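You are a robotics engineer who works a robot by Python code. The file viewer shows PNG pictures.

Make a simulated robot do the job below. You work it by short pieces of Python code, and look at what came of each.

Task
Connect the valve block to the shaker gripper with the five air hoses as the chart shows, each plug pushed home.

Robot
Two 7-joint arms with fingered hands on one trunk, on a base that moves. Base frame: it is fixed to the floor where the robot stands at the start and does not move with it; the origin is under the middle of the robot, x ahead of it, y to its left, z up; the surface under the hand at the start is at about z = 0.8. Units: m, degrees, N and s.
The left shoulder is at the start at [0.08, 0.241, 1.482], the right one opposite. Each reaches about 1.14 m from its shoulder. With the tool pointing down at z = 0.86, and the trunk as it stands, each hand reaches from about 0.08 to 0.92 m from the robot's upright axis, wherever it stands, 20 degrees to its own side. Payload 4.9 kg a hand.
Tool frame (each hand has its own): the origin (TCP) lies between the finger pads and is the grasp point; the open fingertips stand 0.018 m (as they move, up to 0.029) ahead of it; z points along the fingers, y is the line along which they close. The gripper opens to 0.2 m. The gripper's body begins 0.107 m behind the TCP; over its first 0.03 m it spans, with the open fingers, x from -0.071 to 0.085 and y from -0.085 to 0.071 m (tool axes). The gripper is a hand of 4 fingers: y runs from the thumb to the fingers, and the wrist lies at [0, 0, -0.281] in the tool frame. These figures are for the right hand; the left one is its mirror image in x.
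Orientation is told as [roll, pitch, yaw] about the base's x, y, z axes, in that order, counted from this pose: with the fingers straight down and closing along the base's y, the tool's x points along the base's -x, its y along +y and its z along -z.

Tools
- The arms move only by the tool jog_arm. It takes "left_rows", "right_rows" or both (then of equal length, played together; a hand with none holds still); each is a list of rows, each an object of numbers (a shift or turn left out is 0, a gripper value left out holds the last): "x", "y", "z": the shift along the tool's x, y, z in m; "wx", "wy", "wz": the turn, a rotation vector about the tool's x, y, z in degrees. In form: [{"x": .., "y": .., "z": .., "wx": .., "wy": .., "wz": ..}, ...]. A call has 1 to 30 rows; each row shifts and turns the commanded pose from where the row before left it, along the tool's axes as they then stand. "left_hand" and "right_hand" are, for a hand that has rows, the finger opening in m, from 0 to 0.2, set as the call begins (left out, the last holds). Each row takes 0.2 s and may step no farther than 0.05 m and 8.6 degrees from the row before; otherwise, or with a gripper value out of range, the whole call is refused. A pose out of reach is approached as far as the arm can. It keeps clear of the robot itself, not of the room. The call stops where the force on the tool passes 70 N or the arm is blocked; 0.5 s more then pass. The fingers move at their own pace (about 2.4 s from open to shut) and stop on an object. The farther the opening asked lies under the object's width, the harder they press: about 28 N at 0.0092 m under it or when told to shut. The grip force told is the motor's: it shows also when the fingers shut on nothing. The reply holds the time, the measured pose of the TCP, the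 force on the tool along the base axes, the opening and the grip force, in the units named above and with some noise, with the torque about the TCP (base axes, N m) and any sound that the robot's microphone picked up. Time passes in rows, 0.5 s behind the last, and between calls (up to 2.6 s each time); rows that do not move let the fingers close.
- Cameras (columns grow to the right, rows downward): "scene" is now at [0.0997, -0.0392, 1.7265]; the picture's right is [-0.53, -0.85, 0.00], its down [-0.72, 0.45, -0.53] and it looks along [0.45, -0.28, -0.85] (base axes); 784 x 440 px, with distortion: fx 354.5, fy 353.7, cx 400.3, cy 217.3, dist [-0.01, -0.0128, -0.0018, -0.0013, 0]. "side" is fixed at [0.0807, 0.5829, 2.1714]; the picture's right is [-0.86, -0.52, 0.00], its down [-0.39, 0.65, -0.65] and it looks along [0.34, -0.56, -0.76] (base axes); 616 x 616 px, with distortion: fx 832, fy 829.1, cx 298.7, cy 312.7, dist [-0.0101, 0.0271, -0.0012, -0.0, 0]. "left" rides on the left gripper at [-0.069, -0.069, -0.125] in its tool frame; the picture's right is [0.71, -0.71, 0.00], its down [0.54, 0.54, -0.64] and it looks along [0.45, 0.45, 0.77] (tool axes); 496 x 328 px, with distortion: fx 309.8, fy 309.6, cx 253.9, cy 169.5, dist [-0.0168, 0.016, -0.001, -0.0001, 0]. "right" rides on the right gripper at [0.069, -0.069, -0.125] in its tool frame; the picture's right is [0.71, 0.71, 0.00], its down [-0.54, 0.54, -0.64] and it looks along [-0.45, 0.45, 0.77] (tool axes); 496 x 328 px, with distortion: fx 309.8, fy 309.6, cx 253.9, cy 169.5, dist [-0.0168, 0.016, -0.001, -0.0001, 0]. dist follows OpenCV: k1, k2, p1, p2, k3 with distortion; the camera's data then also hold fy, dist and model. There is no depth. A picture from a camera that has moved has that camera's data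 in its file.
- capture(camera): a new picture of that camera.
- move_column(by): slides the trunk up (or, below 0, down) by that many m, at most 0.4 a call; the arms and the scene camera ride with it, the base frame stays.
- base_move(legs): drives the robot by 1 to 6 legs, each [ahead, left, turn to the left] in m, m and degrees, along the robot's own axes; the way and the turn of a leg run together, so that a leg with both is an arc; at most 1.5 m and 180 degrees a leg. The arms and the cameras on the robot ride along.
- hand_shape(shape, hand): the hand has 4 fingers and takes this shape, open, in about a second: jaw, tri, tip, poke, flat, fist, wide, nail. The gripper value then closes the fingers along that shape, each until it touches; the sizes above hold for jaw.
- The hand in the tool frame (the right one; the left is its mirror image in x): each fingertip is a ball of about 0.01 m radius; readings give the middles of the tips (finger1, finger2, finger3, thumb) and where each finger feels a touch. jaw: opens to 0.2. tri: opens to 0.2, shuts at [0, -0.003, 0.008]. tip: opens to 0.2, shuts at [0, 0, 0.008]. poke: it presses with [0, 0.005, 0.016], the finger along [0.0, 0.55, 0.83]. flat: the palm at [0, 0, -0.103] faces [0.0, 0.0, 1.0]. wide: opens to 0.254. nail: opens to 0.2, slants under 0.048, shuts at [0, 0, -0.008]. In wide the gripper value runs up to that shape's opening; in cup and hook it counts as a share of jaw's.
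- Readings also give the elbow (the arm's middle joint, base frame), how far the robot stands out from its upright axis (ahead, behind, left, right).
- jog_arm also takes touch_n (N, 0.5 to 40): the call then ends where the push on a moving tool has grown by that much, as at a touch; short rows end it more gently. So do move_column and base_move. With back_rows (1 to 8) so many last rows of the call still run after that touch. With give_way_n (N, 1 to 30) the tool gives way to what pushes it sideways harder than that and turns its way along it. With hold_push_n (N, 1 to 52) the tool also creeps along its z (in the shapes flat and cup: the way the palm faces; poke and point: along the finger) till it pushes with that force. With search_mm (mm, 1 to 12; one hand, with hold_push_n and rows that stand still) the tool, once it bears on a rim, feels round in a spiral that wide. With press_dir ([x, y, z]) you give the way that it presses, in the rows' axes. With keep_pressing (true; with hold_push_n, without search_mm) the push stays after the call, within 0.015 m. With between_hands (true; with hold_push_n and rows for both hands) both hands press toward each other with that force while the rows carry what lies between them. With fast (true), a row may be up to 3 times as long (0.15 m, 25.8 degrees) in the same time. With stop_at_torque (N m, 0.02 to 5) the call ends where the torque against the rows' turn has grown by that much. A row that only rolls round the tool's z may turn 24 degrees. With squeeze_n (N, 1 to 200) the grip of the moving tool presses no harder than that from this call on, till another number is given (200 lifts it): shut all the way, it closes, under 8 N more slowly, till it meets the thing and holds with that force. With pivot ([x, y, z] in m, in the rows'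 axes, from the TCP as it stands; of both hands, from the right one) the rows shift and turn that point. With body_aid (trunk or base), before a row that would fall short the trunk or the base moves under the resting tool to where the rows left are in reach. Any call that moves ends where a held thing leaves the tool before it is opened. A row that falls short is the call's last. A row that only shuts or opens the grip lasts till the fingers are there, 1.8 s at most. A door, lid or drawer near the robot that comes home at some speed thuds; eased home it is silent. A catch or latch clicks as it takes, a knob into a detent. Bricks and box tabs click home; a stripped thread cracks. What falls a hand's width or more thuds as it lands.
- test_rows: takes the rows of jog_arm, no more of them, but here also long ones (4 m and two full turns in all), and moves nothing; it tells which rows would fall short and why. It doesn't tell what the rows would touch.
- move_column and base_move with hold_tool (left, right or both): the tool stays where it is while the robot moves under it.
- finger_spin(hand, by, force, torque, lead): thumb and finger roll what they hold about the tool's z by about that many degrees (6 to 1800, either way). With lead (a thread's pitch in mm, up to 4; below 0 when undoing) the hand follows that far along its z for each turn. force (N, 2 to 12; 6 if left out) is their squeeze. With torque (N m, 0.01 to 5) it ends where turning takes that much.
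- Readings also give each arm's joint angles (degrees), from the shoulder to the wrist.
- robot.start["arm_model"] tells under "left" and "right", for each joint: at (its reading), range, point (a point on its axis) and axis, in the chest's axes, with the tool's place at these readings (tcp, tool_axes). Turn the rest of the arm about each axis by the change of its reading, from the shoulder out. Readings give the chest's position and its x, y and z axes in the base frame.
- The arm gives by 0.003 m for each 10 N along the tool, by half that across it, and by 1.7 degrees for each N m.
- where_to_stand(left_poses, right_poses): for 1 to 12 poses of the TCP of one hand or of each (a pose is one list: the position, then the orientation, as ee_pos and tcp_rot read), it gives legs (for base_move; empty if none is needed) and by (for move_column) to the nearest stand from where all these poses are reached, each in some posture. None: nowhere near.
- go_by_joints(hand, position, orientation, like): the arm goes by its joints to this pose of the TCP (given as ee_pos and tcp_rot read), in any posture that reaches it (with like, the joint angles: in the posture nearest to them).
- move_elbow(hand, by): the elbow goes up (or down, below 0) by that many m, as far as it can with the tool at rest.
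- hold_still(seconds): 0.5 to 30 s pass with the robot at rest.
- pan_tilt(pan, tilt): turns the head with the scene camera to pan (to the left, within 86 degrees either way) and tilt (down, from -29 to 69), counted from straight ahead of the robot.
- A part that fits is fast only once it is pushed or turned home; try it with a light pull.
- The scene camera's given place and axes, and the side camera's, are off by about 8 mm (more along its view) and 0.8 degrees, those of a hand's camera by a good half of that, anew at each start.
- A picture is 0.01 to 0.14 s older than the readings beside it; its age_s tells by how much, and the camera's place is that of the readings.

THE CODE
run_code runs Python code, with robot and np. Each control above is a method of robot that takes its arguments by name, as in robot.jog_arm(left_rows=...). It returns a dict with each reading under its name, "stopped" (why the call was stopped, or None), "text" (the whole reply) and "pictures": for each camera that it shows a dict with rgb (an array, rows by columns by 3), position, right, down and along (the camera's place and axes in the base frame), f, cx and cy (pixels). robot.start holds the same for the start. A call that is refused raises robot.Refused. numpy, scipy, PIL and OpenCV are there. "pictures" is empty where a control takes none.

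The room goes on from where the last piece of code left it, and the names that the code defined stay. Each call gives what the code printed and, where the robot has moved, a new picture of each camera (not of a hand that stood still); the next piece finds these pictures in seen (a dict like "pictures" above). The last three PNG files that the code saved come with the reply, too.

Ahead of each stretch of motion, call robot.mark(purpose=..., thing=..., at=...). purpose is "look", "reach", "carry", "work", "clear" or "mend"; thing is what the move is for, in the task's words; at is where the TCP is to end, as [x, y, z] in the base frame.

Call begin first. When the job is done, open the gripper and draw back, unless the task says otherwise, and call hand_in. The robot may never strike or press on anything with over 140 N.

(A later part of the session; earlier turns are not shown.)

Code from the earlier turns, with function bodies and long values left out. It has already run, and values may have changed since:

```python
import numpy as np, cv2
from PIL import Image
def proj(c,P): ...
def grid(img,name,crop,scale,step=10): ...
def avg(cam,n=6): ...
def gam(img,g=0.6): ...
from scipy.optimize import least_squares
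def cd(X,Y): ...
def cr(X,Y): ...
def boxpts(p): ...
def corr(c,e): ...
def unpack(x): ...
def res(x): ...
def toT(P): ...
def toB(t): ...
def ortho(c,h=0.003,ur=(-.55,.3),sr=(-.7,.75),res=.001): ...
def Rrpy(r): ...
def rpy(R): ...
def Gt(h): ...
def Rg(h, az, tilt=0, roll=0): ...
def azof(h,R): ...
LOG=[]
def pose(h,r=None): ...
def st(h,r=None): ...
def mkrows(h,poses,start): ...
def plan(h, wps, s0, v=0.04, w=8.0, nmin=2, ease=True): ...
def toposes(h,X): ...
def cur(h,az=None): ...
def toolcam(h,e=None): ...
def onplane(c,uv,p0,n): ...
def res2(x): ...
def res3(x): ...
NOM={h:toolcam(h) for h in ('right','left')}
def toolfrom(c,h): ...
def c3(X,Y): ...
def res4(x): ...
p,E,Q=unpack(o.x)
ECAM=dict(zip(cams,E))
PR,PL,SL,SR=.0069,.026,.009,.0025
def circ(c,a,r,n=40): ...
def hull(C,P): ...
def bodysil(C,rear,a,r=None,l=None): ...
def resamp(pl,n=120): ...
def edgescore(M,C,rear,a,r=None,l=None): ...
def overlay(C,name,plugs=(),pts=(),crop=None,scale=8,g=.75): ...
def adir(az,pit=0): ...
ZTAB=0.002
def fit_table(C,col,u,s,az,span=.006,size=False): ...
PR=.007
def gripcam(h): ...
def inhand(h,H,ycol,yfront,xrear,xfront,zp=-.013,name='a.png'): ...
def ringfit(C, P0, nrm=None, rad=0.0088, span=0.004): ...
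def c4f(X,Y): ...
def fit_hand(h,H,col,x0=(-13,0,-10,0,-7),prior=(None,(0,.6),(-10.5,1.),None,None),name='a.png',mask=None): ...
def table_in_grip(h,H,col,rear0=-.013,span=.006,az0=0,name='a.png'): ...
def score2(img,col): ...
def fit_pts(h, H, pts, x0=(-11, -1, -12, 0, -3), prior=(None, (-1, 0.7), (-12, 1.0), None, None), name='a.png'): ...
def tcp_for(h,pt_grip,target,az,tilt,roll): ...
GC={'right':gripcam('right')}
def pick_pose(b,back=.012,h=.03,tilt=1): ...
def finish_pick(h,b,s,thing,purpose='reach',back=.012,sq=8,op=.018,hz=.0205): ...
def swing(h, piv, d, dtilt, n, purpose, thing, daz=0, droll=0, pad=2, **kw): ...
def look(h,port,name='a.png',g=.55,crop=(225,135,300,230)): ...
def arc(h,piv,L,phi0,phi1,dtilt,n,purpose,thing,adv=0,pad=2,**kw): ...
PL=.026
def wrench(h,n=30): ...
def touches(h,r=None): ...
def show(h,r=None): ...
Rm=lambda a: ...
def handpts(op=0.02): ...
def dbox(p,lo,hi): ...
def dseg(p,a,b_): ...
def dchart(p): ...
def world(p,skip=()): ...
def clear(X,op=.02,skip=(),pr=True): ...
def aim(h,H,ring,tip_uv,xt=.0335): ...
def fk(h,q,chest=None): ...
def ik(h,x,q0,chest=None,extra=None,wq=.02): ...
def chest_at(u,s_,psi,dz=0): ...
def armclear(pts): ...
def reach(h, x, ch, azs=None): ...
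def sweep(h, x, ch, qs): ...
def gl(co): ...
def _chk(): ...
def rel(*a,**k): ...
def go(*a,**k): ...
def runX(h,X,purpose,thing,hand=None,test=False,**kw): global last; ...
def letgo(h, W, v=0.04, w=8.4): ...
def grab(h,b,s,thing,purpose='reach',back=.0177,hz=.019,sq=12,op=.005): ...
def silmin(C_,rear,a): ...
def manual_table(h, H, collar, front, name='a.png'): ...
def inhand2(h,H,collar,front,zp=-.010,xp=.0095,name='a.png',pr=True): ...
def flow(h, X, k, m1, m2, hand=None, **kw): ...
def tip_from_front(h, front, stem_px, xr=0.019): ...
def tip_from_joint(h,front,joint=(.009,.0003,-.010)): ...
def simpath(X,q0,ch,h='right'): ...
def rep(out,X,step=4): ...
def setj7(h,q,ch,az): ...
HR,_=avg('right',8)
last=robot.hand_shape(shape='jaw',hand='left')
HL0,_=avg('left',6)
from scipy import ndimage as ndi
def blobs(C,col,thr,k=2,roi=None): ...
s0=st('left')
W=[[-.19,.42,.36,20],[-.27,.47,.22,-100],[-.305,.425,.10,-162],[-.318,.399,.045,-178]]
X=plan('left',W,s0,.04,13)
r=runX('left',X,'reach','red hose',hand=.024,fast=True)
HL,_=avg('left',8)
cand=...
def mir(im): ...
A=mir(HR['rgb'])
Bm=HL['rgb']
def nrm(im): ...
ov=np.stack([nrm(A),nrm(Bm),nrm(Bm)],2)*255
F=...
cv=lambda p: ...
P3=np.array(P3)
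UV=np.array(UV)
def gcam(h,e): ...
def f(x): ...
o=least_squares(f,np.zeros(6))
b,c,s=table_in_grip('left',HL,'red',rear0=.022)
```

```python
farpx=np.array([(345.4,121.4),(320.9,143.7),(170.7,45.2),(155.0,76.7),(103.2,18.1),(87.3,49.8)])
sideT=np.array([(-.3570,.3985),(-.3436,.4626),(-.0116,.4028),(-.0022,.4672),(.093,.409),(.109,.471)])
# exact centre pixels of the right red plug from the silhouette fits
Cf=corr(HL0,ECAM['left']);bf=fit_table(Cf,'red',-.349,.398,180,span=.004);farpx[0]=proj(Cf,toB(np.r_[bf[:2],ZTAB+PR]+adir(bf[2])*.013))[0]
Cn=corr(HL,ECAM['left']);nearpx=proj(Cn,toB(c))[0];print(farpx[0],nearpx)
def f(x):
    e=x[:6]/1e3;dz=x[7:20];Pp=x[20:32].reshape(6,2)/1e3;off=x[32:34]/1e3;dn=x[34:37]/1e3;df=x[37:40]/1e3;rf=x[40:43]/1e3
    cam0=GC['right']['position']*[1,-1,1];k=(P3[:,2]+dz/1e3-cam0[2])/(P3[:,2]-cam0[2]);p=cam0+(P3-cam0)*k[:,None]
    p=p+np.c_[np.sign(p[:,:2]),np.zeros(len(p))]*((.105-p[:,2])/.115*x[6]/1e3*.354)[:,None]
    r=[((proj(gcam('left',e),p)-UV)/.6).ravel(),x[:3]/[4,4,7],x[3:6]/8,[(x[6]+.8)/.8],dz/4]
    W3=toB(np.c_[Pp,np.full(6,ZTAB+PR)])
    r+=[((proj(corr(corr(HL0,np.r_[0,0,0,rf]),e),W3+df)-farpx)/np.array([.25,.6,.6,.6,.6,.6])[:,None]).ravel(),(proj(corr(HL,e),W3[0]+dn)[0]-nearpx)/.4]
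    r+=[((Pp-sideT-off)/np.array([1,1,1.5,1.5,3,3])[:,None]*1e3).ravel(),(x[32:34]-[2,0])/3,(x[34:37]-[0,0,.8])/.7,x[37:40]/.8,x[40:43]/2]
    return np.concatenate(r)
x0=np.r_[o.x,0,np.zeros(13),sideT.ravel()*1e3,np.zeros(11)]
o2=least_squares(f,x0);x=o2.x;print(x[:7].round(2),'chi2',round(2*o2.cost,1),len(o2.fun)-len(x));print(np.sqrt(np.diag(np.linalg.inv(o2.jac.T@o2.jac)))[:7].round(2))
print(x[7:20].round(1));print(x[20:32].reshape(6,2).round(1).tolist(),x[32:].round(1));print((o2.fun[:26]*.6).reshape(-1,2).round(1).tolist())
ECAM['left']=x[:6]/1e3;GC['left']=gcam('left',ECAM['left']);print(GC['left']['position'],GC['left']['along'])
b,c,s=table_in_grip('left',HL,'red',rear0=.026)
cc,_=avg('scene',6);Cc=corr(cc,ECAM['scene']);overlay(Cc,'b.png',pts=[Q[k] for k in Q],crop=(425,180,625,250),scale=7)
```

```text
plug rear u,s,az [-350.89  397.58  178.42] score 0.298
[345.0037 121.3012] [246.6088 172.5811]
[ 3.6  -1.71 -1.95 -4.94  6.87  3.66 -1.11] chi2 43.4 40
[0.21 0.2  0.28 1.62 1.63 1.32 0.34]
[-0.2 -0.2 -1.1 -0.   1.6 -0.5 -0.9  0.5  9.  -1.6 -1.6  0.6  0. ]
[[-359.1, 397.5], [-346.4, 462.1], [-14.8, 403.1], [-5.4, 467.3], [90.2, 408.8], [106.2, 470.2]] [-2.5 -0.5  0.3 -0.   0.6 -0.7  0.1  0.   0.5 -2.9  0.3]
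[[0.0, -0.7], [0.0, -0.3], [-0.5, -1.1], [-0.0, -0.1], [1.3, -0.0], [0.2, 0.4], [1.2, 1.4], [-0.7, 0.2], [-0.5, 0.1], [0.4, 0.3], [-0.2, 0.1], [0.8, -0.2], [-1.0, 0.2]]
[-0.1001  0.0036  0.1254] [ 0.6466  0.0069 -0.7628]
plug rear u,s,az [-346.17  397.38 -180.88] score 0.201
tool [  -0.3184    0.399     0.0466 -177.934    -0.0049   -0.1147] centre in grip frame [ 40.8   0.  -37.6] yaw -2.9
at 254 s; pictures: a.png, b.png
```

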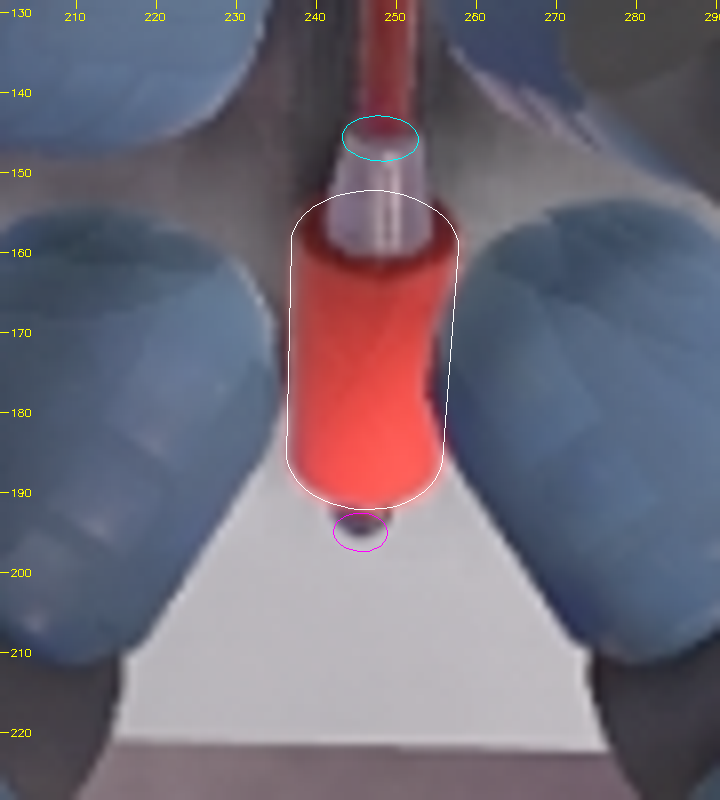

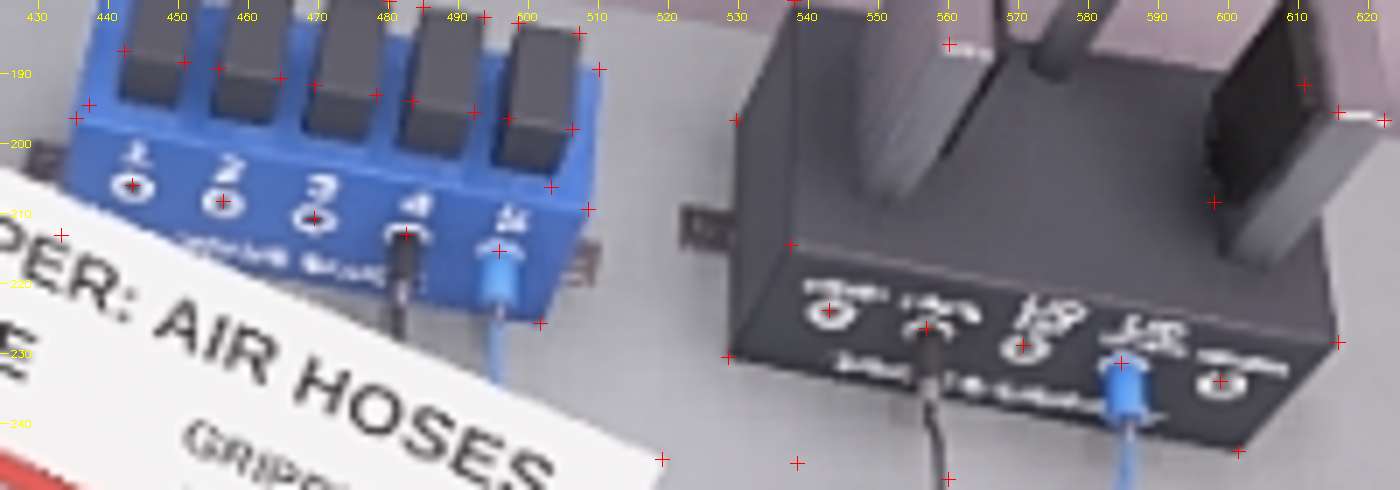

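```python
s[2]=.0461
r=grab('left',b,s,'red hose',back=.0172,hz=.0163,sq=12,op=.005)
H,_=avg('left',3);grid(gam(H['rgb'],.7),'a.png',(190,90,310,220),7)
```

```text
left T [ -0.3299   0.3963   0.0191 179.2999   0.1414   0.    ] F(T) [ 0.2 -0.1 12.6]  M [-0.    0.01  0.03] open 0.0248 grip 0.1
  j [94.2, 81.5, -146.8, 121.1, 44.6, -50.8, -158.3] elbow [-0.471  0.663  0.585] stopped None t 255.1 
  tips [[-14.8, -14.1, -8.3], [15.8, -15.2, -8.3], [14.5, 14.8, -8.5], [-15.3, 14.3, -7.5]]
  touch [[-15.1, -12.2, -18.7], [13.7, -13.9, -17.2], [15.7, 9.2, -14.6], [-16.2, 15.2, -19.2]]
left T [ -0.329    0.3966   0.0189 179.2997   0.2121   0.0707] F(T) [ 0.7 -0.9 10.5] mean M [-0.02 -0.05 -0.01] open 0.0109 grip 8.9
  j [94.2, 81.4, -146.8, 121.0, 44.5, -50.7, -158.3] elbow [-0.469  0.662  0.585] stopped None t 256.5 
  tips [[-7.6, -9.5, -5.2], [6.4, -9.1, -2.2], [8.8, 7.5, -6.2], [-6.8, 6.1, -5.6]]
  touch [None, [6.2, -5.9, -8.2], None, None]
at 257 s; pictures: scene, left, side, a.png
```

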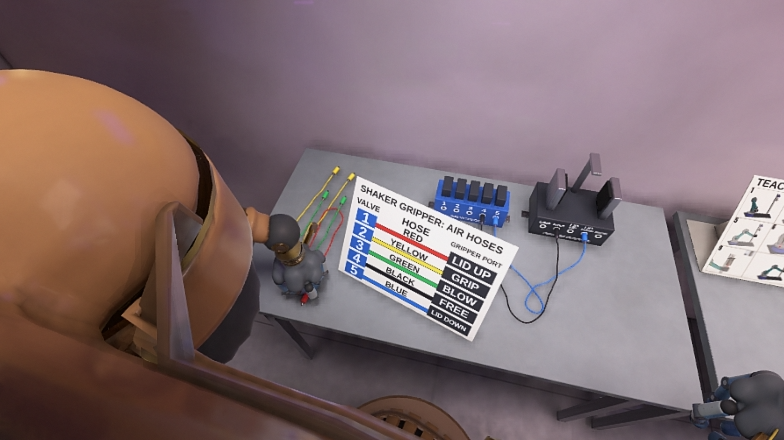

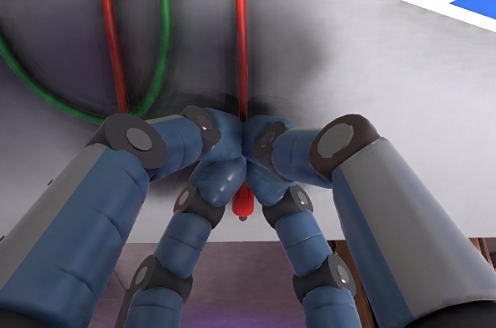

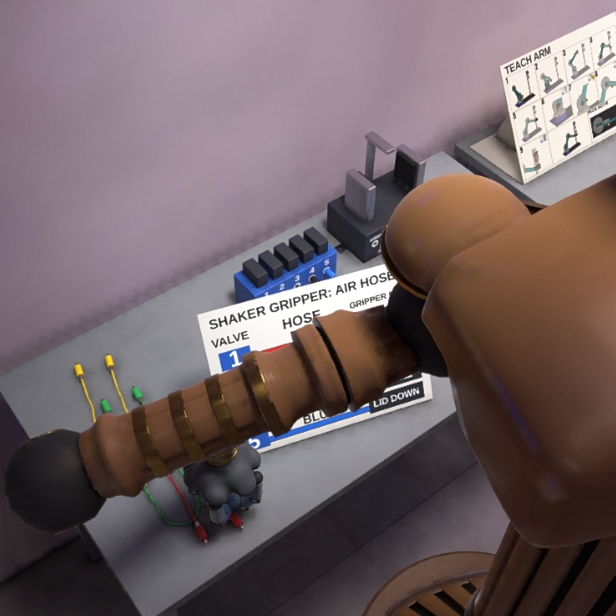

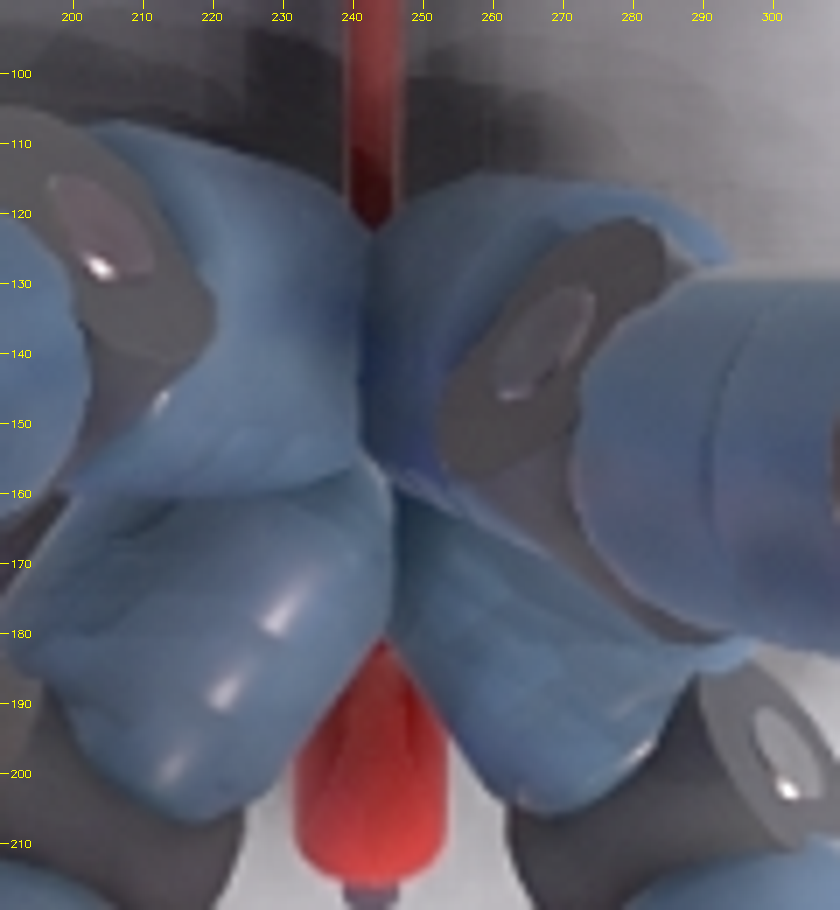

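```python
for i,l in enumerate(LOG):
    if 'right_fingertips' in l and st('right',l)[2]<.03 and l['right_opening']<.02 and l.get('right_shape')=='jaw':
        print(i,l['time_s'],st('right',l)[2].round(4),'F',l.get('right_mean force',l['right_force'])[2],'op',l['right_opening'],l['right_gripper_force'],(np.array(l['right_fingertips'])@Gt('right')*1000).round(1).tolist(),touches('right',l))
print(last['text'][:1500])
```

```text
3 8.2 0.0199 F 0.71 op 0.0182 0.0 [[-13.7, 13.9, -8.3], [14.2, 15.2, -8.6], [14.0, -14.4, -8.2], [-12.3, -11.6, -7.9]] [[-16.5, 7.6, -18.7], None, None, [-18.2, -9.1, -19.1]]
56 110.1 0.0224 F 13.31 op 0.0 3.8 [[-5.4, 5.6, -12.6], [7.2, 6.4, -13.0], [7.4, -7.8, -13.1], [-8.3, -8.2, -13.5]] [None, [5.1, 6.6, -16.7], None, None]
57 111.5 0.0228 F 5.4 op 0.0 3.8 [[-6.2, 6.4, -12.1], [7.2, 6.4, -13.0], [5.8, -6.2, -13.1], [-7.2, -7.4, -11.5]] [None, None, None, None]
67 127.5 0.0246 F 2.25 op 0.0002 6.1 [[-6.1, 6.1, -12.9], [7.9, 7.8, -12.6], [6.5, -6.4, -13.1], [-8.5, -7.8, -12.4]] [None, None, None, None]
68 132.8 0.0249 F 10.2 op 0.0002 6.1 [[-6.2, 5.7, -13.0], [7.9, 7.8, -12.6], [5.7, -5.7, -11.5], [-8.5, -7.8, -12.4]] [None, None, None, None]
71 137.1 0.0223 F 3.78 op 0.0 7.7 [[-3.7, 5.0, -10.3], [10.6, 7.9, -7.8], [8.4, -8.6, -7.9], [-6.2, -5.4, -9.7]] [None, None, None, None]
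86 160.6 0.024 F 4.45 op 0.0001 7.9 [[-4.1, 6.5, -12.2], [12.1, 10.5, -8.5], [10.9, -10.0, -8.0], [-4.9, -5.2, -11.2]] [[-5.9, 4.0, -17.5], None, None, None]
91 171.8 0.0171 F 4.66 op 0.0125 6.9 [[-6.8, 8.3, -5.9], [8.6, 10.2, -4.1], [8.4, -8.3, -6.3], [-8.2, -7.6, -6.0]] [None, [6.2, 5.0, -8.1], None, None]
96 183.7 0.0211 F 0.34 op 0.0077 3.4 [[-9.2, 11.0, -7.6], [9.3, 10.9, -7.2], [6.4, -8.1, -7.0], [-8.0, -7.6, -6.7]] [None, [11.7, 4.5, -10.0], [7.2, -4.8, -8.8], None]
97 184.5 0.0211 F 0.08 op 0.0065 5.8 [[-8.3, 10.1, -8.1], [8.5, 9.3, -7.2], [6.1, -8.5, -6.6], [-8.6, -8.0, -8.0]] [None, [10.9, 3.0, -9.6], [6.3, -5.6, -8.9], None]
107 204.5 0.0202 F 1.42 op 0.0076 0.1 [[-8.3, 7.7, -7.7], [8.3, 8.3, -8.3], [7.9, -8.2, -7.4], [-9.4, -9.0, -8.6]] [None, None, [5.2, -4.8, -10.2], None]
108 206.2 0.0237 F 8.5 op 0.0001 12.3 [[-5.9, 6.9, -13.0], [6.8, 5.8, -12.3], [6.5, -4.9, -12.0], [-7.1, -7.1, -12.8]] [None, None, None, None]
109 211.9 0.0237 F 10.33 op 0.0001 11.7 [[-5.9, 6.9, -13.0], [6.8, 5.8, -12.3], [6.5, -4.9, -12.0], [-7.1, -7.1, -12.8]] [None, None, None, None]
113 221.2 0.0177 F 8.38 op 0.0096 7.6 [[-7.6, 9.3, -7.5], [7.2, 7.9, -6.2], [7.1, -7.9, -6.2], [-8.6, -8.8, -7.0]] [[-5.8, 7.5, -16.3], [8.0, 3.7, -8.8], [8.8, -2.8, -9.3], [-7.6, -10.5, -17.1]]
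114 221.9 0.0178 F 6.86 op 0.0084 11.7 [[-6.9, 8.1, -7.5], [6.4, 7.6, -6.1], [5.4, -7.0, -6.2], [-8.6, -8.8, -7.0]] [[-4.8, 6.5, -15.0], None, None, [-5.7, -10.3, -13.7]]
time_s: 256.5
left_ee_pos: [0.555, 0.034, 0.8189]
left_tcp_rot: [0.1, 0.2, 22.3]
left_force: [2.8, -2.3, 6.9]
left_mean force: [0.29, -1.09, 10.52]
left_moment: [-0.04, -0.04, -0.01]
left_opening: 0.0109
left_gripper_force: 8.9
left_shape: jaw
left_fingertips: [[-0.0121, 0.0014, 0.0052], [-0.0019, 0.011, 0.0022], [0.0115, 0.0009, 0.0062], [-0.0005, -0.0091, 0.0056]]
left_touch: [-, [0.0002, 0.0086, 0.0082], -, -]
left_joint angles: [94.2, 81.4, -146.8, 121.0, 44.5, -50.7, -158.3]
left_elbow: [0.5248, 0.3326, 1.3853]
right_ee_pos: [0.0731, -0.7253, 1.0194]
right_tcp_rot: [-0.1, 0.2, -115.1]
right_force: [-0.1, 0.3, -0.8]
right_mean force: [0.01, 0.13, 0.16]
right_moment: [0.02, 0.02, -0.01]
right_opening: 0.0241
right_gripper_force: 0.1
right_shape: jaw
right_fingertips: [[0.0224, -0.0001, 0.0074], [0.0001, 0.0214, 0.0084], [-0.0231, 0.0002, 0.009], [0.0, -0.0224, 0.0082]]
right_joint angles: [95.5, 66.2, -106.9, 131.5, 61.5, -93.9, 22.8]
right_elbow: [-0.3408, -0.6686, 1.2946]
left joints allow a turn about the tool's z of: [10.0, -340.0]
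trunk travel left (down, up): [-0.5, 0.34]
robot x, y, heading: [0.0247, -0.1301, -41.0]
stands out: [0.504, 0.3, 0.762, 0.74]
chest position: [0.0259, -0.1316, 1.4837]
chest axes: [[0.7543, -0.6565, -0.0016], [0.6565, 0.7543, 0.0003], [0.0011, -0.0013, 1.0]]
head pan, tilt: [32.0, 55.0]
at 257 s; pictures: none, as the robot has not moved
```

```python
s=st('left');d=Rm(s[3:])@np.array([0,-.0016,0])
rel('left',[[0,0,.0015],[0,0,.0015],[d[0],d[1],0]],'mend','red hose',hand=.017)
H,_=avg('left',4);b,c,s=table_in_grip('left',H,'red',rear0=.017,span=.003)
```

```text
left T [ -0.3282   0.3988   0.0191 179.1997   0.2121   0.0707] F(T) [-0.7 -0.5  3.2]  M [-0.02 -0.02 -0.02] open 0.0171 grip 0.1
  j [94.7, 81.4, -146.4, 121.1, 44.9, -51.1, -159.1] elbow [-0.476  0.668  0.582] stopped None t 258.1 
  tips [[-12.4, -13.1, -8.1], [13.0, -12.9, -7.7], [12.7, 12.5, -7.9], [-13.0, 12.9, -8.2]]
  touch [None, [8.6, -13.0, -19.2], [11.5, 11.7, -18.8], [-15.6, 12.2, -18.7]]
plug rear u,s,az [-349.79  398.9   180.03] score 0.147
tool [ -0.328    0.3981   0.0205 179.1949   0.2793   0.0727] centre in grip frame [ 34.7  -0.3 -11.6] yaw 0.8
at 259 s; pictures: scene, left, side, a.png
```

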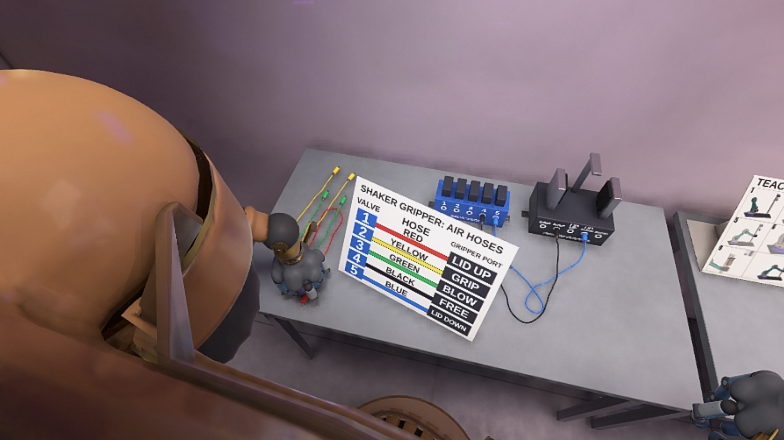

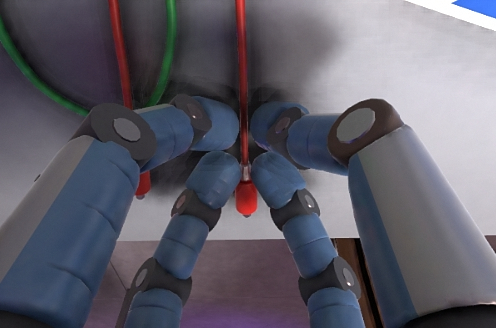

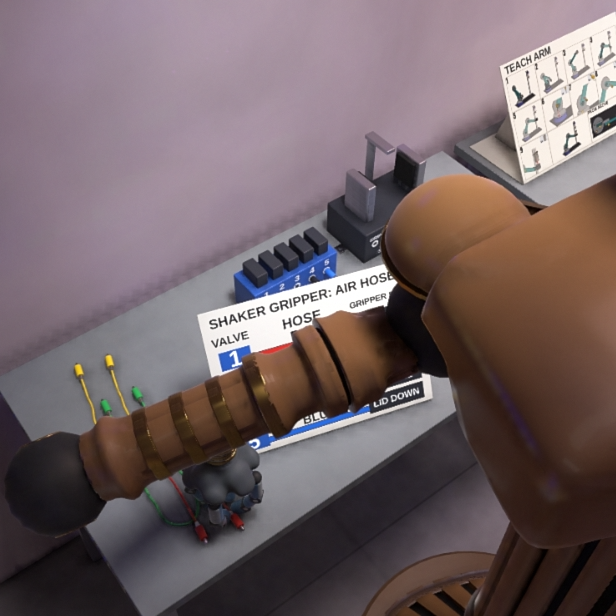

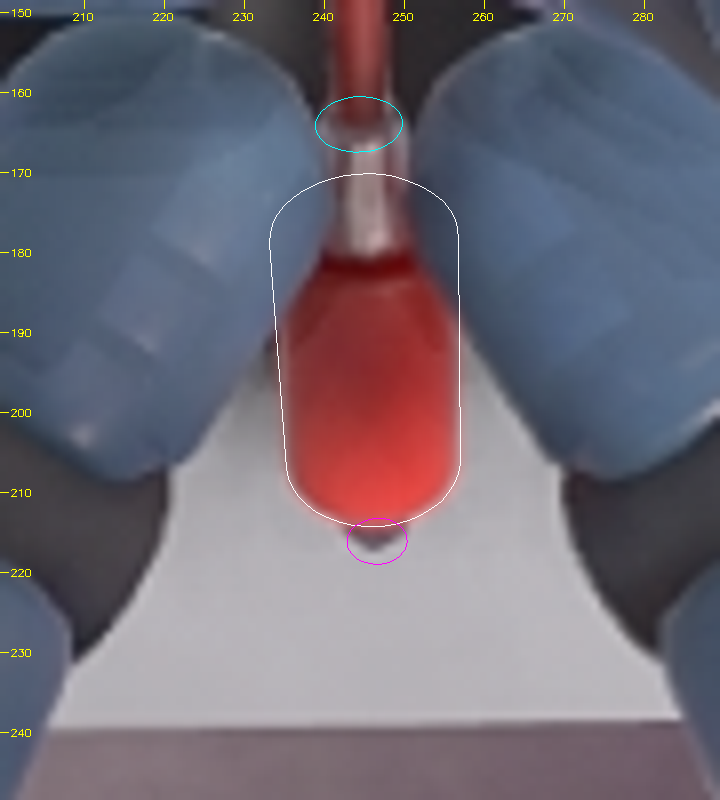

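```python
s=st('left');d=Rm(s[3:])@np.array([.0035,-.0002,0])
rel('left',[[d[0],d[1],0],[0,0,-.0012]],'mend','red hose',quiet=True)
r=rel('left',[[0,0,0]]*3,'mend','red hose',hand=.005,squeeze_n=12)
H,_=avg('left',3);grid(gam(H['rgb'],.7),'a.png',(190,90,310,230),7)
```

```text
left T [ -0.3326   0.3979   0.0198 179.1993   0.3536   0.0707] F(T) [-0.1  0.3  6.7] mean M [-0.05  0.05  0.  ] open 0.0068 grip 0.1
  j [94.9, 81.5, -146.7, 121.4, 44.5, -51.1, -158.9] elbow [-0.478  0.666  0.581] stopped None t 260.7 
  tips [[-7.0, -7.8, -7.3], [7.6, -9.9, -8.0], [7.5, 9.6, -8.2], [-8.5, 7.9, -7.5]]
  touch [None, [8.4, -5.0, -14.0], [8.2, 4.5, -13.9], None]
at 261 s; pictures: scene, left, side, a.png
```

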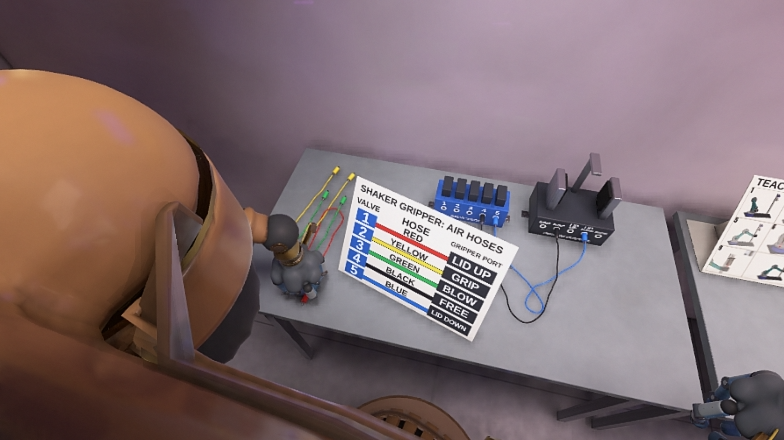

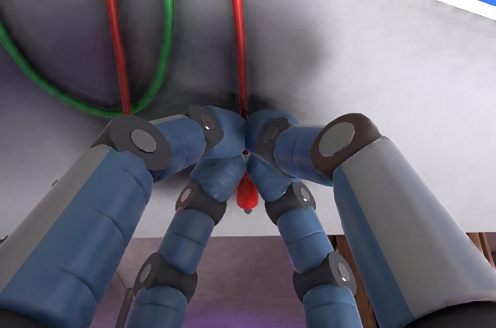

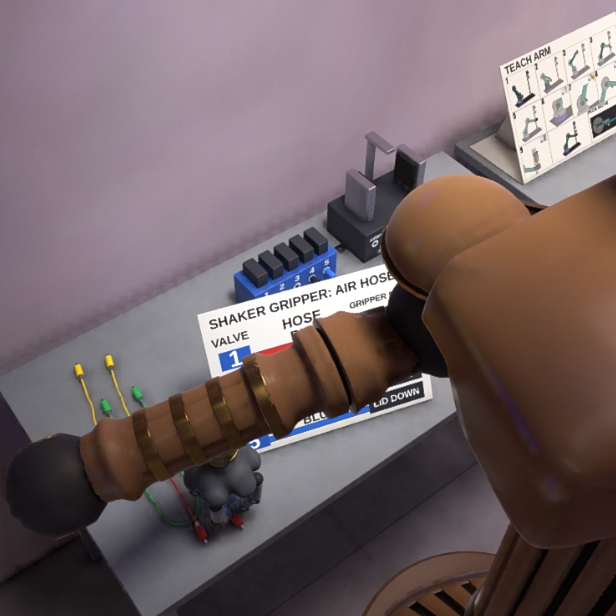

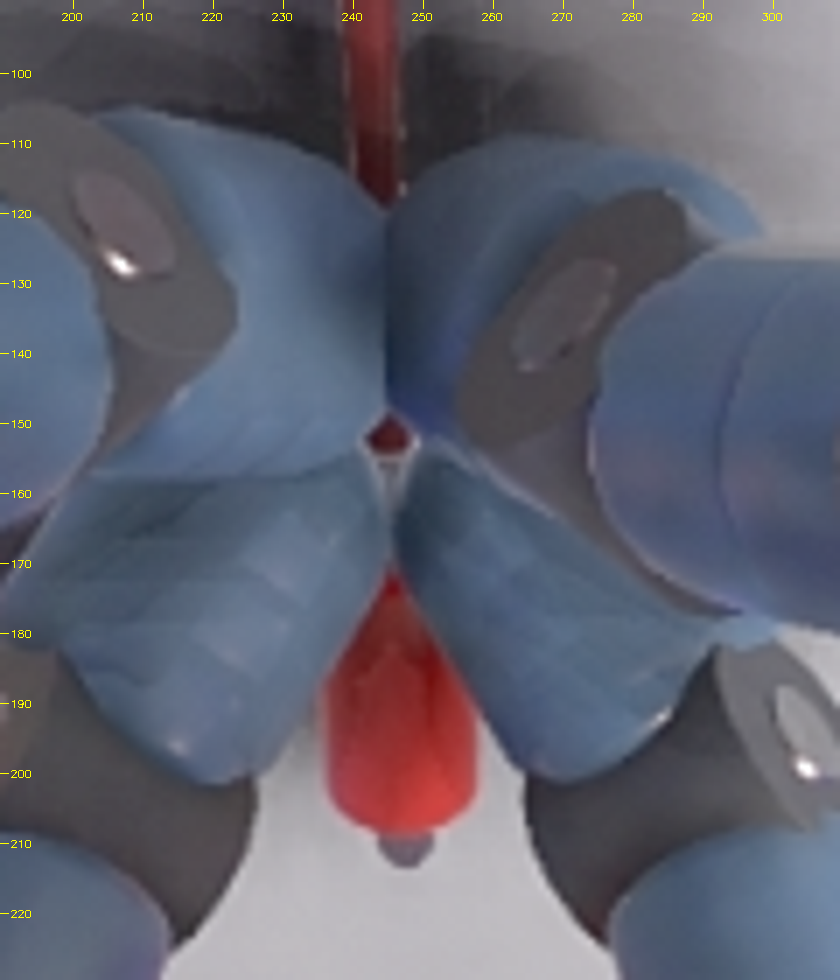

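```python
rel('left',[[0,0,-.0008],[0,0,-.0008]],'mend','red hose',hand=.016)
r=rel('left',[[0,0,0]]*3,'mend','red hose',hand=.005,squeeze_n=12)
H,_=avg('left',3);grid(gam(H['rgb'],.7),'a.png',(190,90,310,230),7)
```

```text
left T [ -0.3318   0.397    0.0179 179.2001   0.       0.1414] F(T) [ 0.8 -0.1  2.4]  M [-0.03  0.04  0.02] open 0.019 grip 10.0
  j [95.5, 81.1, -146.5, 121.3, 44.2, -51.2, -159.3] elbow [-0.481  0.665  0.58 ] stopped None t 262.9 
  tips [[-9.8, -9.3, -6.6], [13.5, -11.2, -6.2], [12.6, 11.5, -6.2], [-9.8, 9.9, -5.9]]
  touch [None, None, None, [-11.3, 9.6, -18.5]]
left T [ -0.331    0.3995   0.0189 179.2      0.0707   0.0707] F(T) [ 0.3 -0.4  6.4] mean M [ 0.   -0.06  0.  ] open 0.0074 grip 6.9
  j [95.5, 81.3, -146.5, 121.4, 44.3, -51.3, -159.3] elbow [-0.483  0.668  0.582] stopped None t 264.8 
  tips [[-7.3, -9.3, -6.6], [9.1, -6.4, -5.9], [8.6, 8.6, -5.8], [-6.6, 7.1, -7.4]]
  touch [None, None, None, None]
at 265 s; pictures: scene, side, a.png
```

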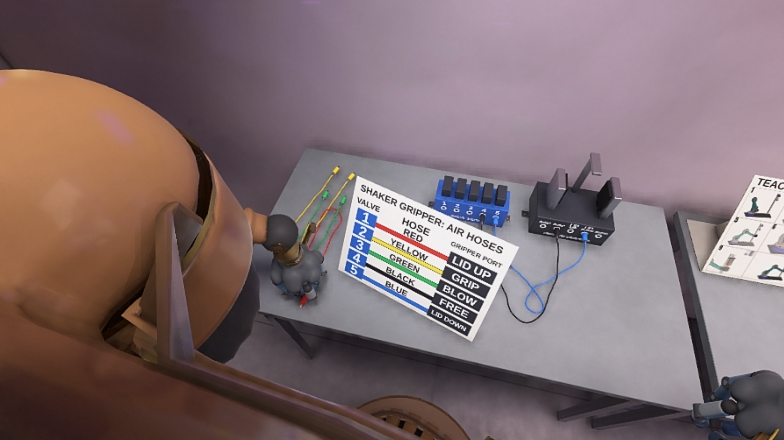

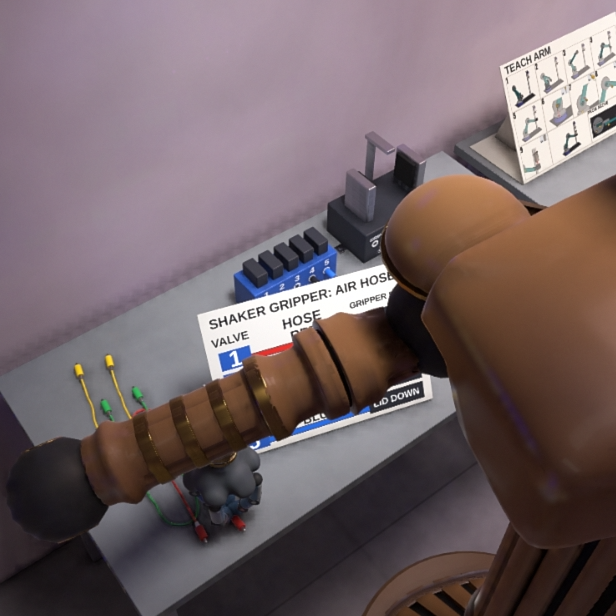

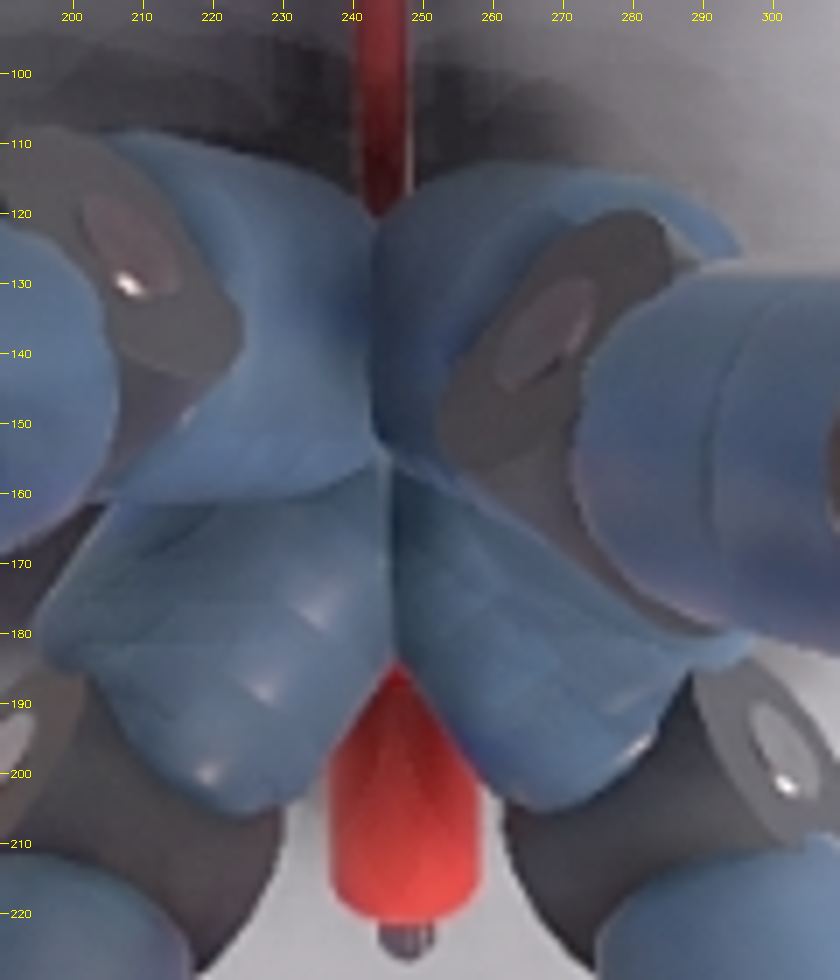

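```python
c_=GC['left']
for nm,fr,tipy,hh in (('now',(247.5,221.3),226.8,.0186),('prev',(246.7,208.6),213.4,.0198),('open',(246,214),217,.0200),('first',(242.5,215.5),221,.0189)):
    def f(x):
        a=adir(0,x[1]);rear=np.array([x[0]/1e3,0,ZTAB+PR-hh]);
        return [proj(c_,circ(rear+a*(PL-.0004),a,PR-.0002))[:,1].max()-fr[1],proj(c_,circ(rear+a*(PL+.008),a,SR))[:,1].max()-tipy]
    print(nm,least_squares(f,[20,0]).x.round(1))
print([ (i,l['time_s'],list(l['pictures'])) for i,l in enumerate(LOG) if i in (113,114,115)])
if LOG[114]['pictures']:
    grid(gam(LOG[114]['pictures']['right']['rgb'],.5),'b.png',(200,90,320,235),7)
```

```text
now [22.8  8.5]
prev [14.2  3.3]
open [21.5 -2.5]
first [18.1  7.3]
[(113, 221.2, []), (114, 221.9, []), (115, 224.9, [])]
at 265 s; pictures: none, as the robot has not moved
```

```python
rel('left',[[0,0,0]]*2,'reach','red hose',hand=0.,squeeze_n=12)
s0=st('left');s0[3]=(s0[3]+360)%360-360 if s0[3]>90 else s0[3]
WR=[[-.328,.402,.04,-174],[-.28,.425,.06,-150],[-.20,.445,.065,-125],[-.10,.44,.07,-103],[-.04,.37,.07,-93],[-.04,.22,.072,-90]]
XR=plan('left',WR,s0,.02,6);print(len(XR));clear(XR,.006)
r=runX('left',XR[:5],'carry','red hose')
H,_=avg('left',3);grid(gam(H['rgb'],.7),'a.png',(190,90,310,230),7)
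```

```text
left T [ -0.3311   0.3994   0.0184 179.2      0.0707   0.0707] F(T) [ 1.4 -0.4  6.8] mean M [-0.03 -0.03 -0.01] open 0.0071 grip 11.9
  j [95.5, 81.2, -146.5, 121.3, 44.3, -51.3, -159.3] elbow [-0.484  0.67   0.58 ] stopped None t 265.6 
  tips [[-6.5, -8.1, -6.6], [9.1, -7.6, -6.4], [6.9, 6.9, -6.0], [-5.7, 6.3, -6.8]]
  touch [None, None, None, None]
30
{'chart': (np.float64(24.8), 'palm', 24), 'table': (np.float64(9.1), 'RRdistal', 0)}
left T [  -0.327     0.4004    0.0343 -175.2      -0.        0.    ] F(T) [ 0.5 -0.8 -0.1]  M [-0.02  0.    0.03] open 0.0001 grip 0.8
  j [94.6, 83.3, -146.2, 122.8, 45.3, -50.9, -152.7] elbow [-0.473  0.667  0.597] stopped stopped in row 4 (left hand): the held thing left the tool; the commanded pose is now the measured one t 266.7 
  tips [[-8.0, -8.8, -11.2], [9.0, -8.3, -9.1], [9.8, 7.9, -8.9], [-6.6, 6.9, -9.8]]
  touch [None, None, None, None]
   stopped in row 4 (left hand) the held thing left the tool; the commanded pose is now the measured one
at 269 s; pictures: scene, left, side, a.png
```

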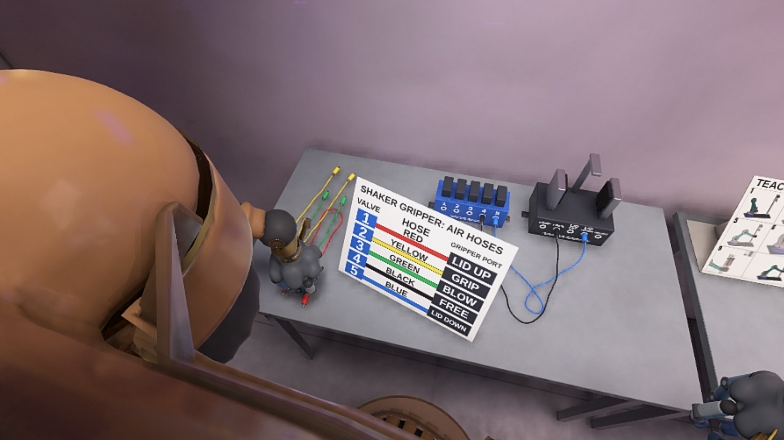

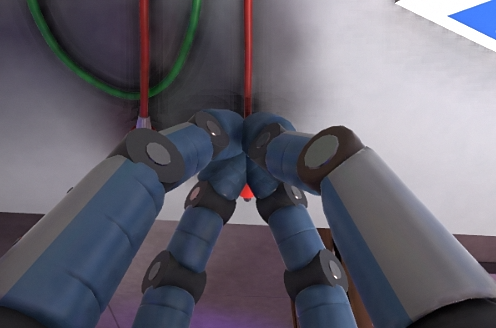

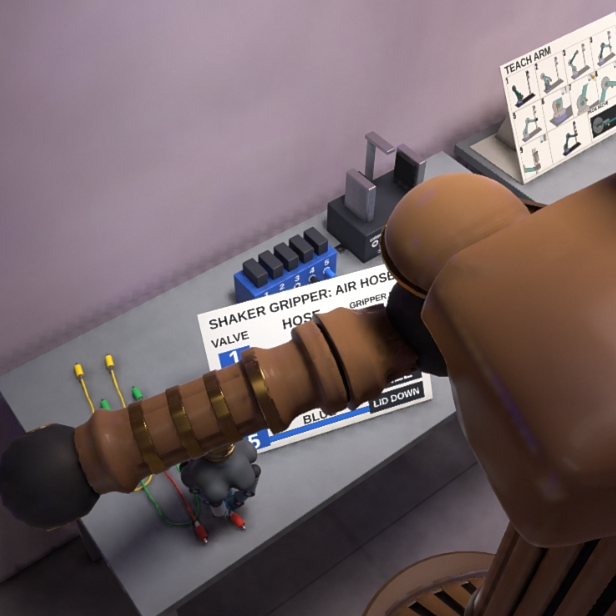

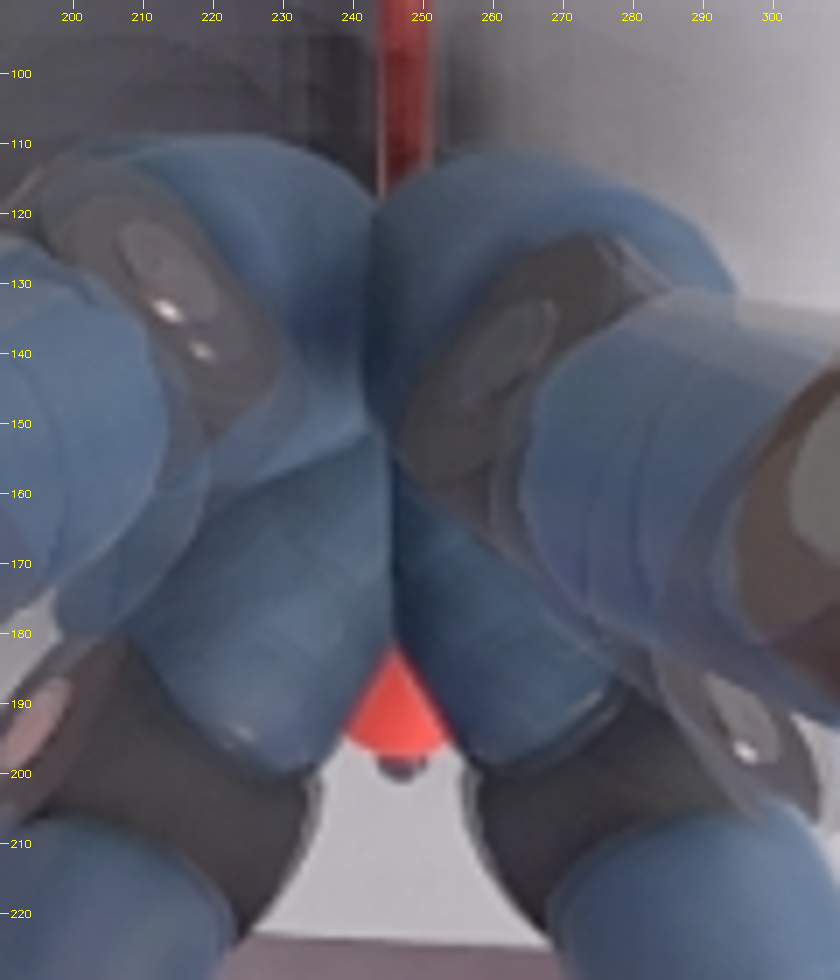

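```python
rel('left',[[-.001,0,.002,-2],[-.001,0,.002,-1]],'mend','red hose',hand=.028)
H,_=avg('left',5);b,c,s=table_in_grip('left',H,'red',rear0=.024,span=.006)
```

```text
left T [  -0.3297    0.402     0.0384 -178.3999    0.2828   -0.1414] F(T) [-0.2  0.3  0.2]  M [-0.02 -0.03 -0.02] open 0.027 grip 0.1
  j [93.7, 84.5, -146.8, 123.5, 45.4, -50.1, -154.7] elbow [-0.467  0.666  0.61 ] stopped None t 271.3 
  tips [[-16.3, -16.8, -7.9], [17.0, -15.8, -7.7], [16.5, 16.2, -8.2], [-16.9, 16.1, -7.1]]
  touch [None, None, None, None]
plug rear u,s,az [-349.58  398.31 -175.53] score 0.139
tool [  -0.331     0.4011    0.0386 -178.4148    0.1678   -0.1099] centre in grip frame [ 31.5   3.  -29.7] yaw 2.9
at 271 s; pictures: scene, left, side, a.png
```

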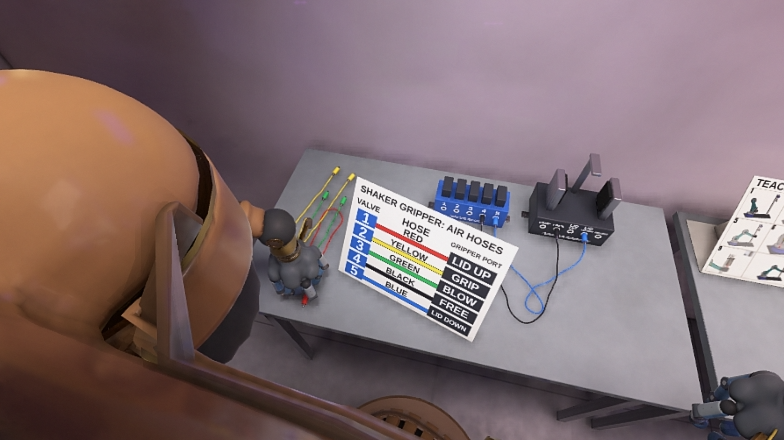

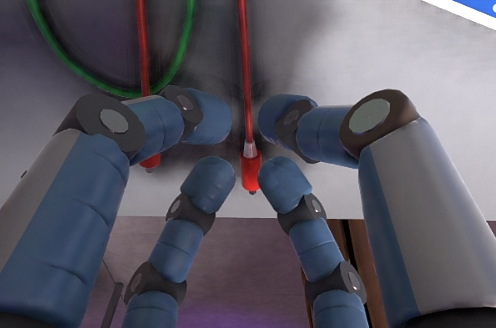

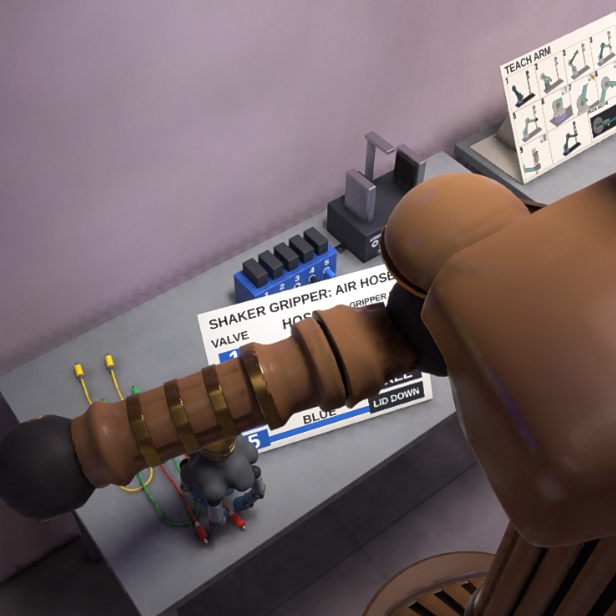

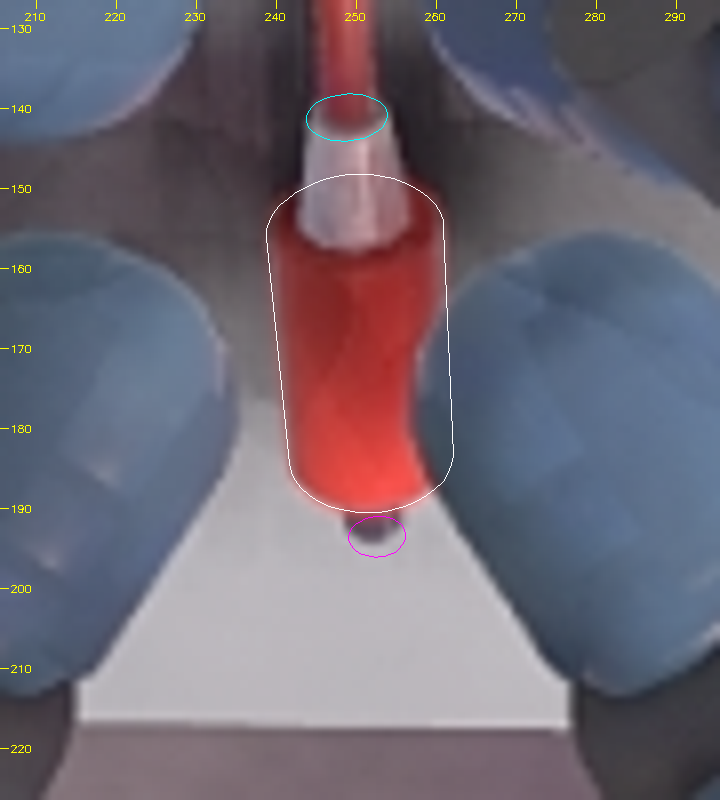

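```python
def descend(h,b,s,thing,purpose='reach',back=.0172,hz=.0163):
    t=np.array([b[0],b[1],0])-adir(b[2])*back;d=np.r_[t[:2]-s[:2],hz-s[2]];da=(b[2]-s[3]+180)%360-180
    n=max(3,int(np.ceil(abs(d[2])/.008)));w=np.array([.6,.4]+[0]*(n-2));v=np.r_[np.ones(n-1),.6];v=v/v.sum()
    return rel(h,[[d[0]*k,d[1]*k,d[2]*j,da*k,-s[4]*k,-s[5]*k] for k,j in zip(w,v)],purpose,thing)
r=descend('left',b,s,'red hose','mend')
H,_=avg('left',4);b,c,s=table_in_grip('left',H,'red',rear0=.017,span=.003)
```

```text
left T [  -0.3318    0.4004    0.019  -175.4006   -0.2828   -0.1414] F(T) [1.1 1.4 6.7]  M [-0.01 -0.05  0.02] open 0.0278 grip 0.0
  j [95.9, 80.8, -146.5, 121.3, 43.6, -51.8, -154.0] elbow [-0.488  0.667  0.579] stopped None t 272.4 
  tips [[-16.3, -16.8, -7.9], [17.0, -15.8, -7.7], [16.5, 16.2, -8.2], [-16.9, 16.1, -7.1]]
  touch [[-14.6, -14.4, -19.0], [16.7, -13.3, -19.0], [13.6, 16.1, -19.0], [-15.4, 18.4, -17.9]]
plug rear u,s,az [-350.88  399.92 -175.44] score 0.155
tool [  -0.3328    0.4012    0.0199 -175.4397   -0.1627   -0.1987] centre in grip frame [ 31.1  -0.1 -10.8] yaw 0.0
at 272 s; pictures: scene, left, side, a.png
```

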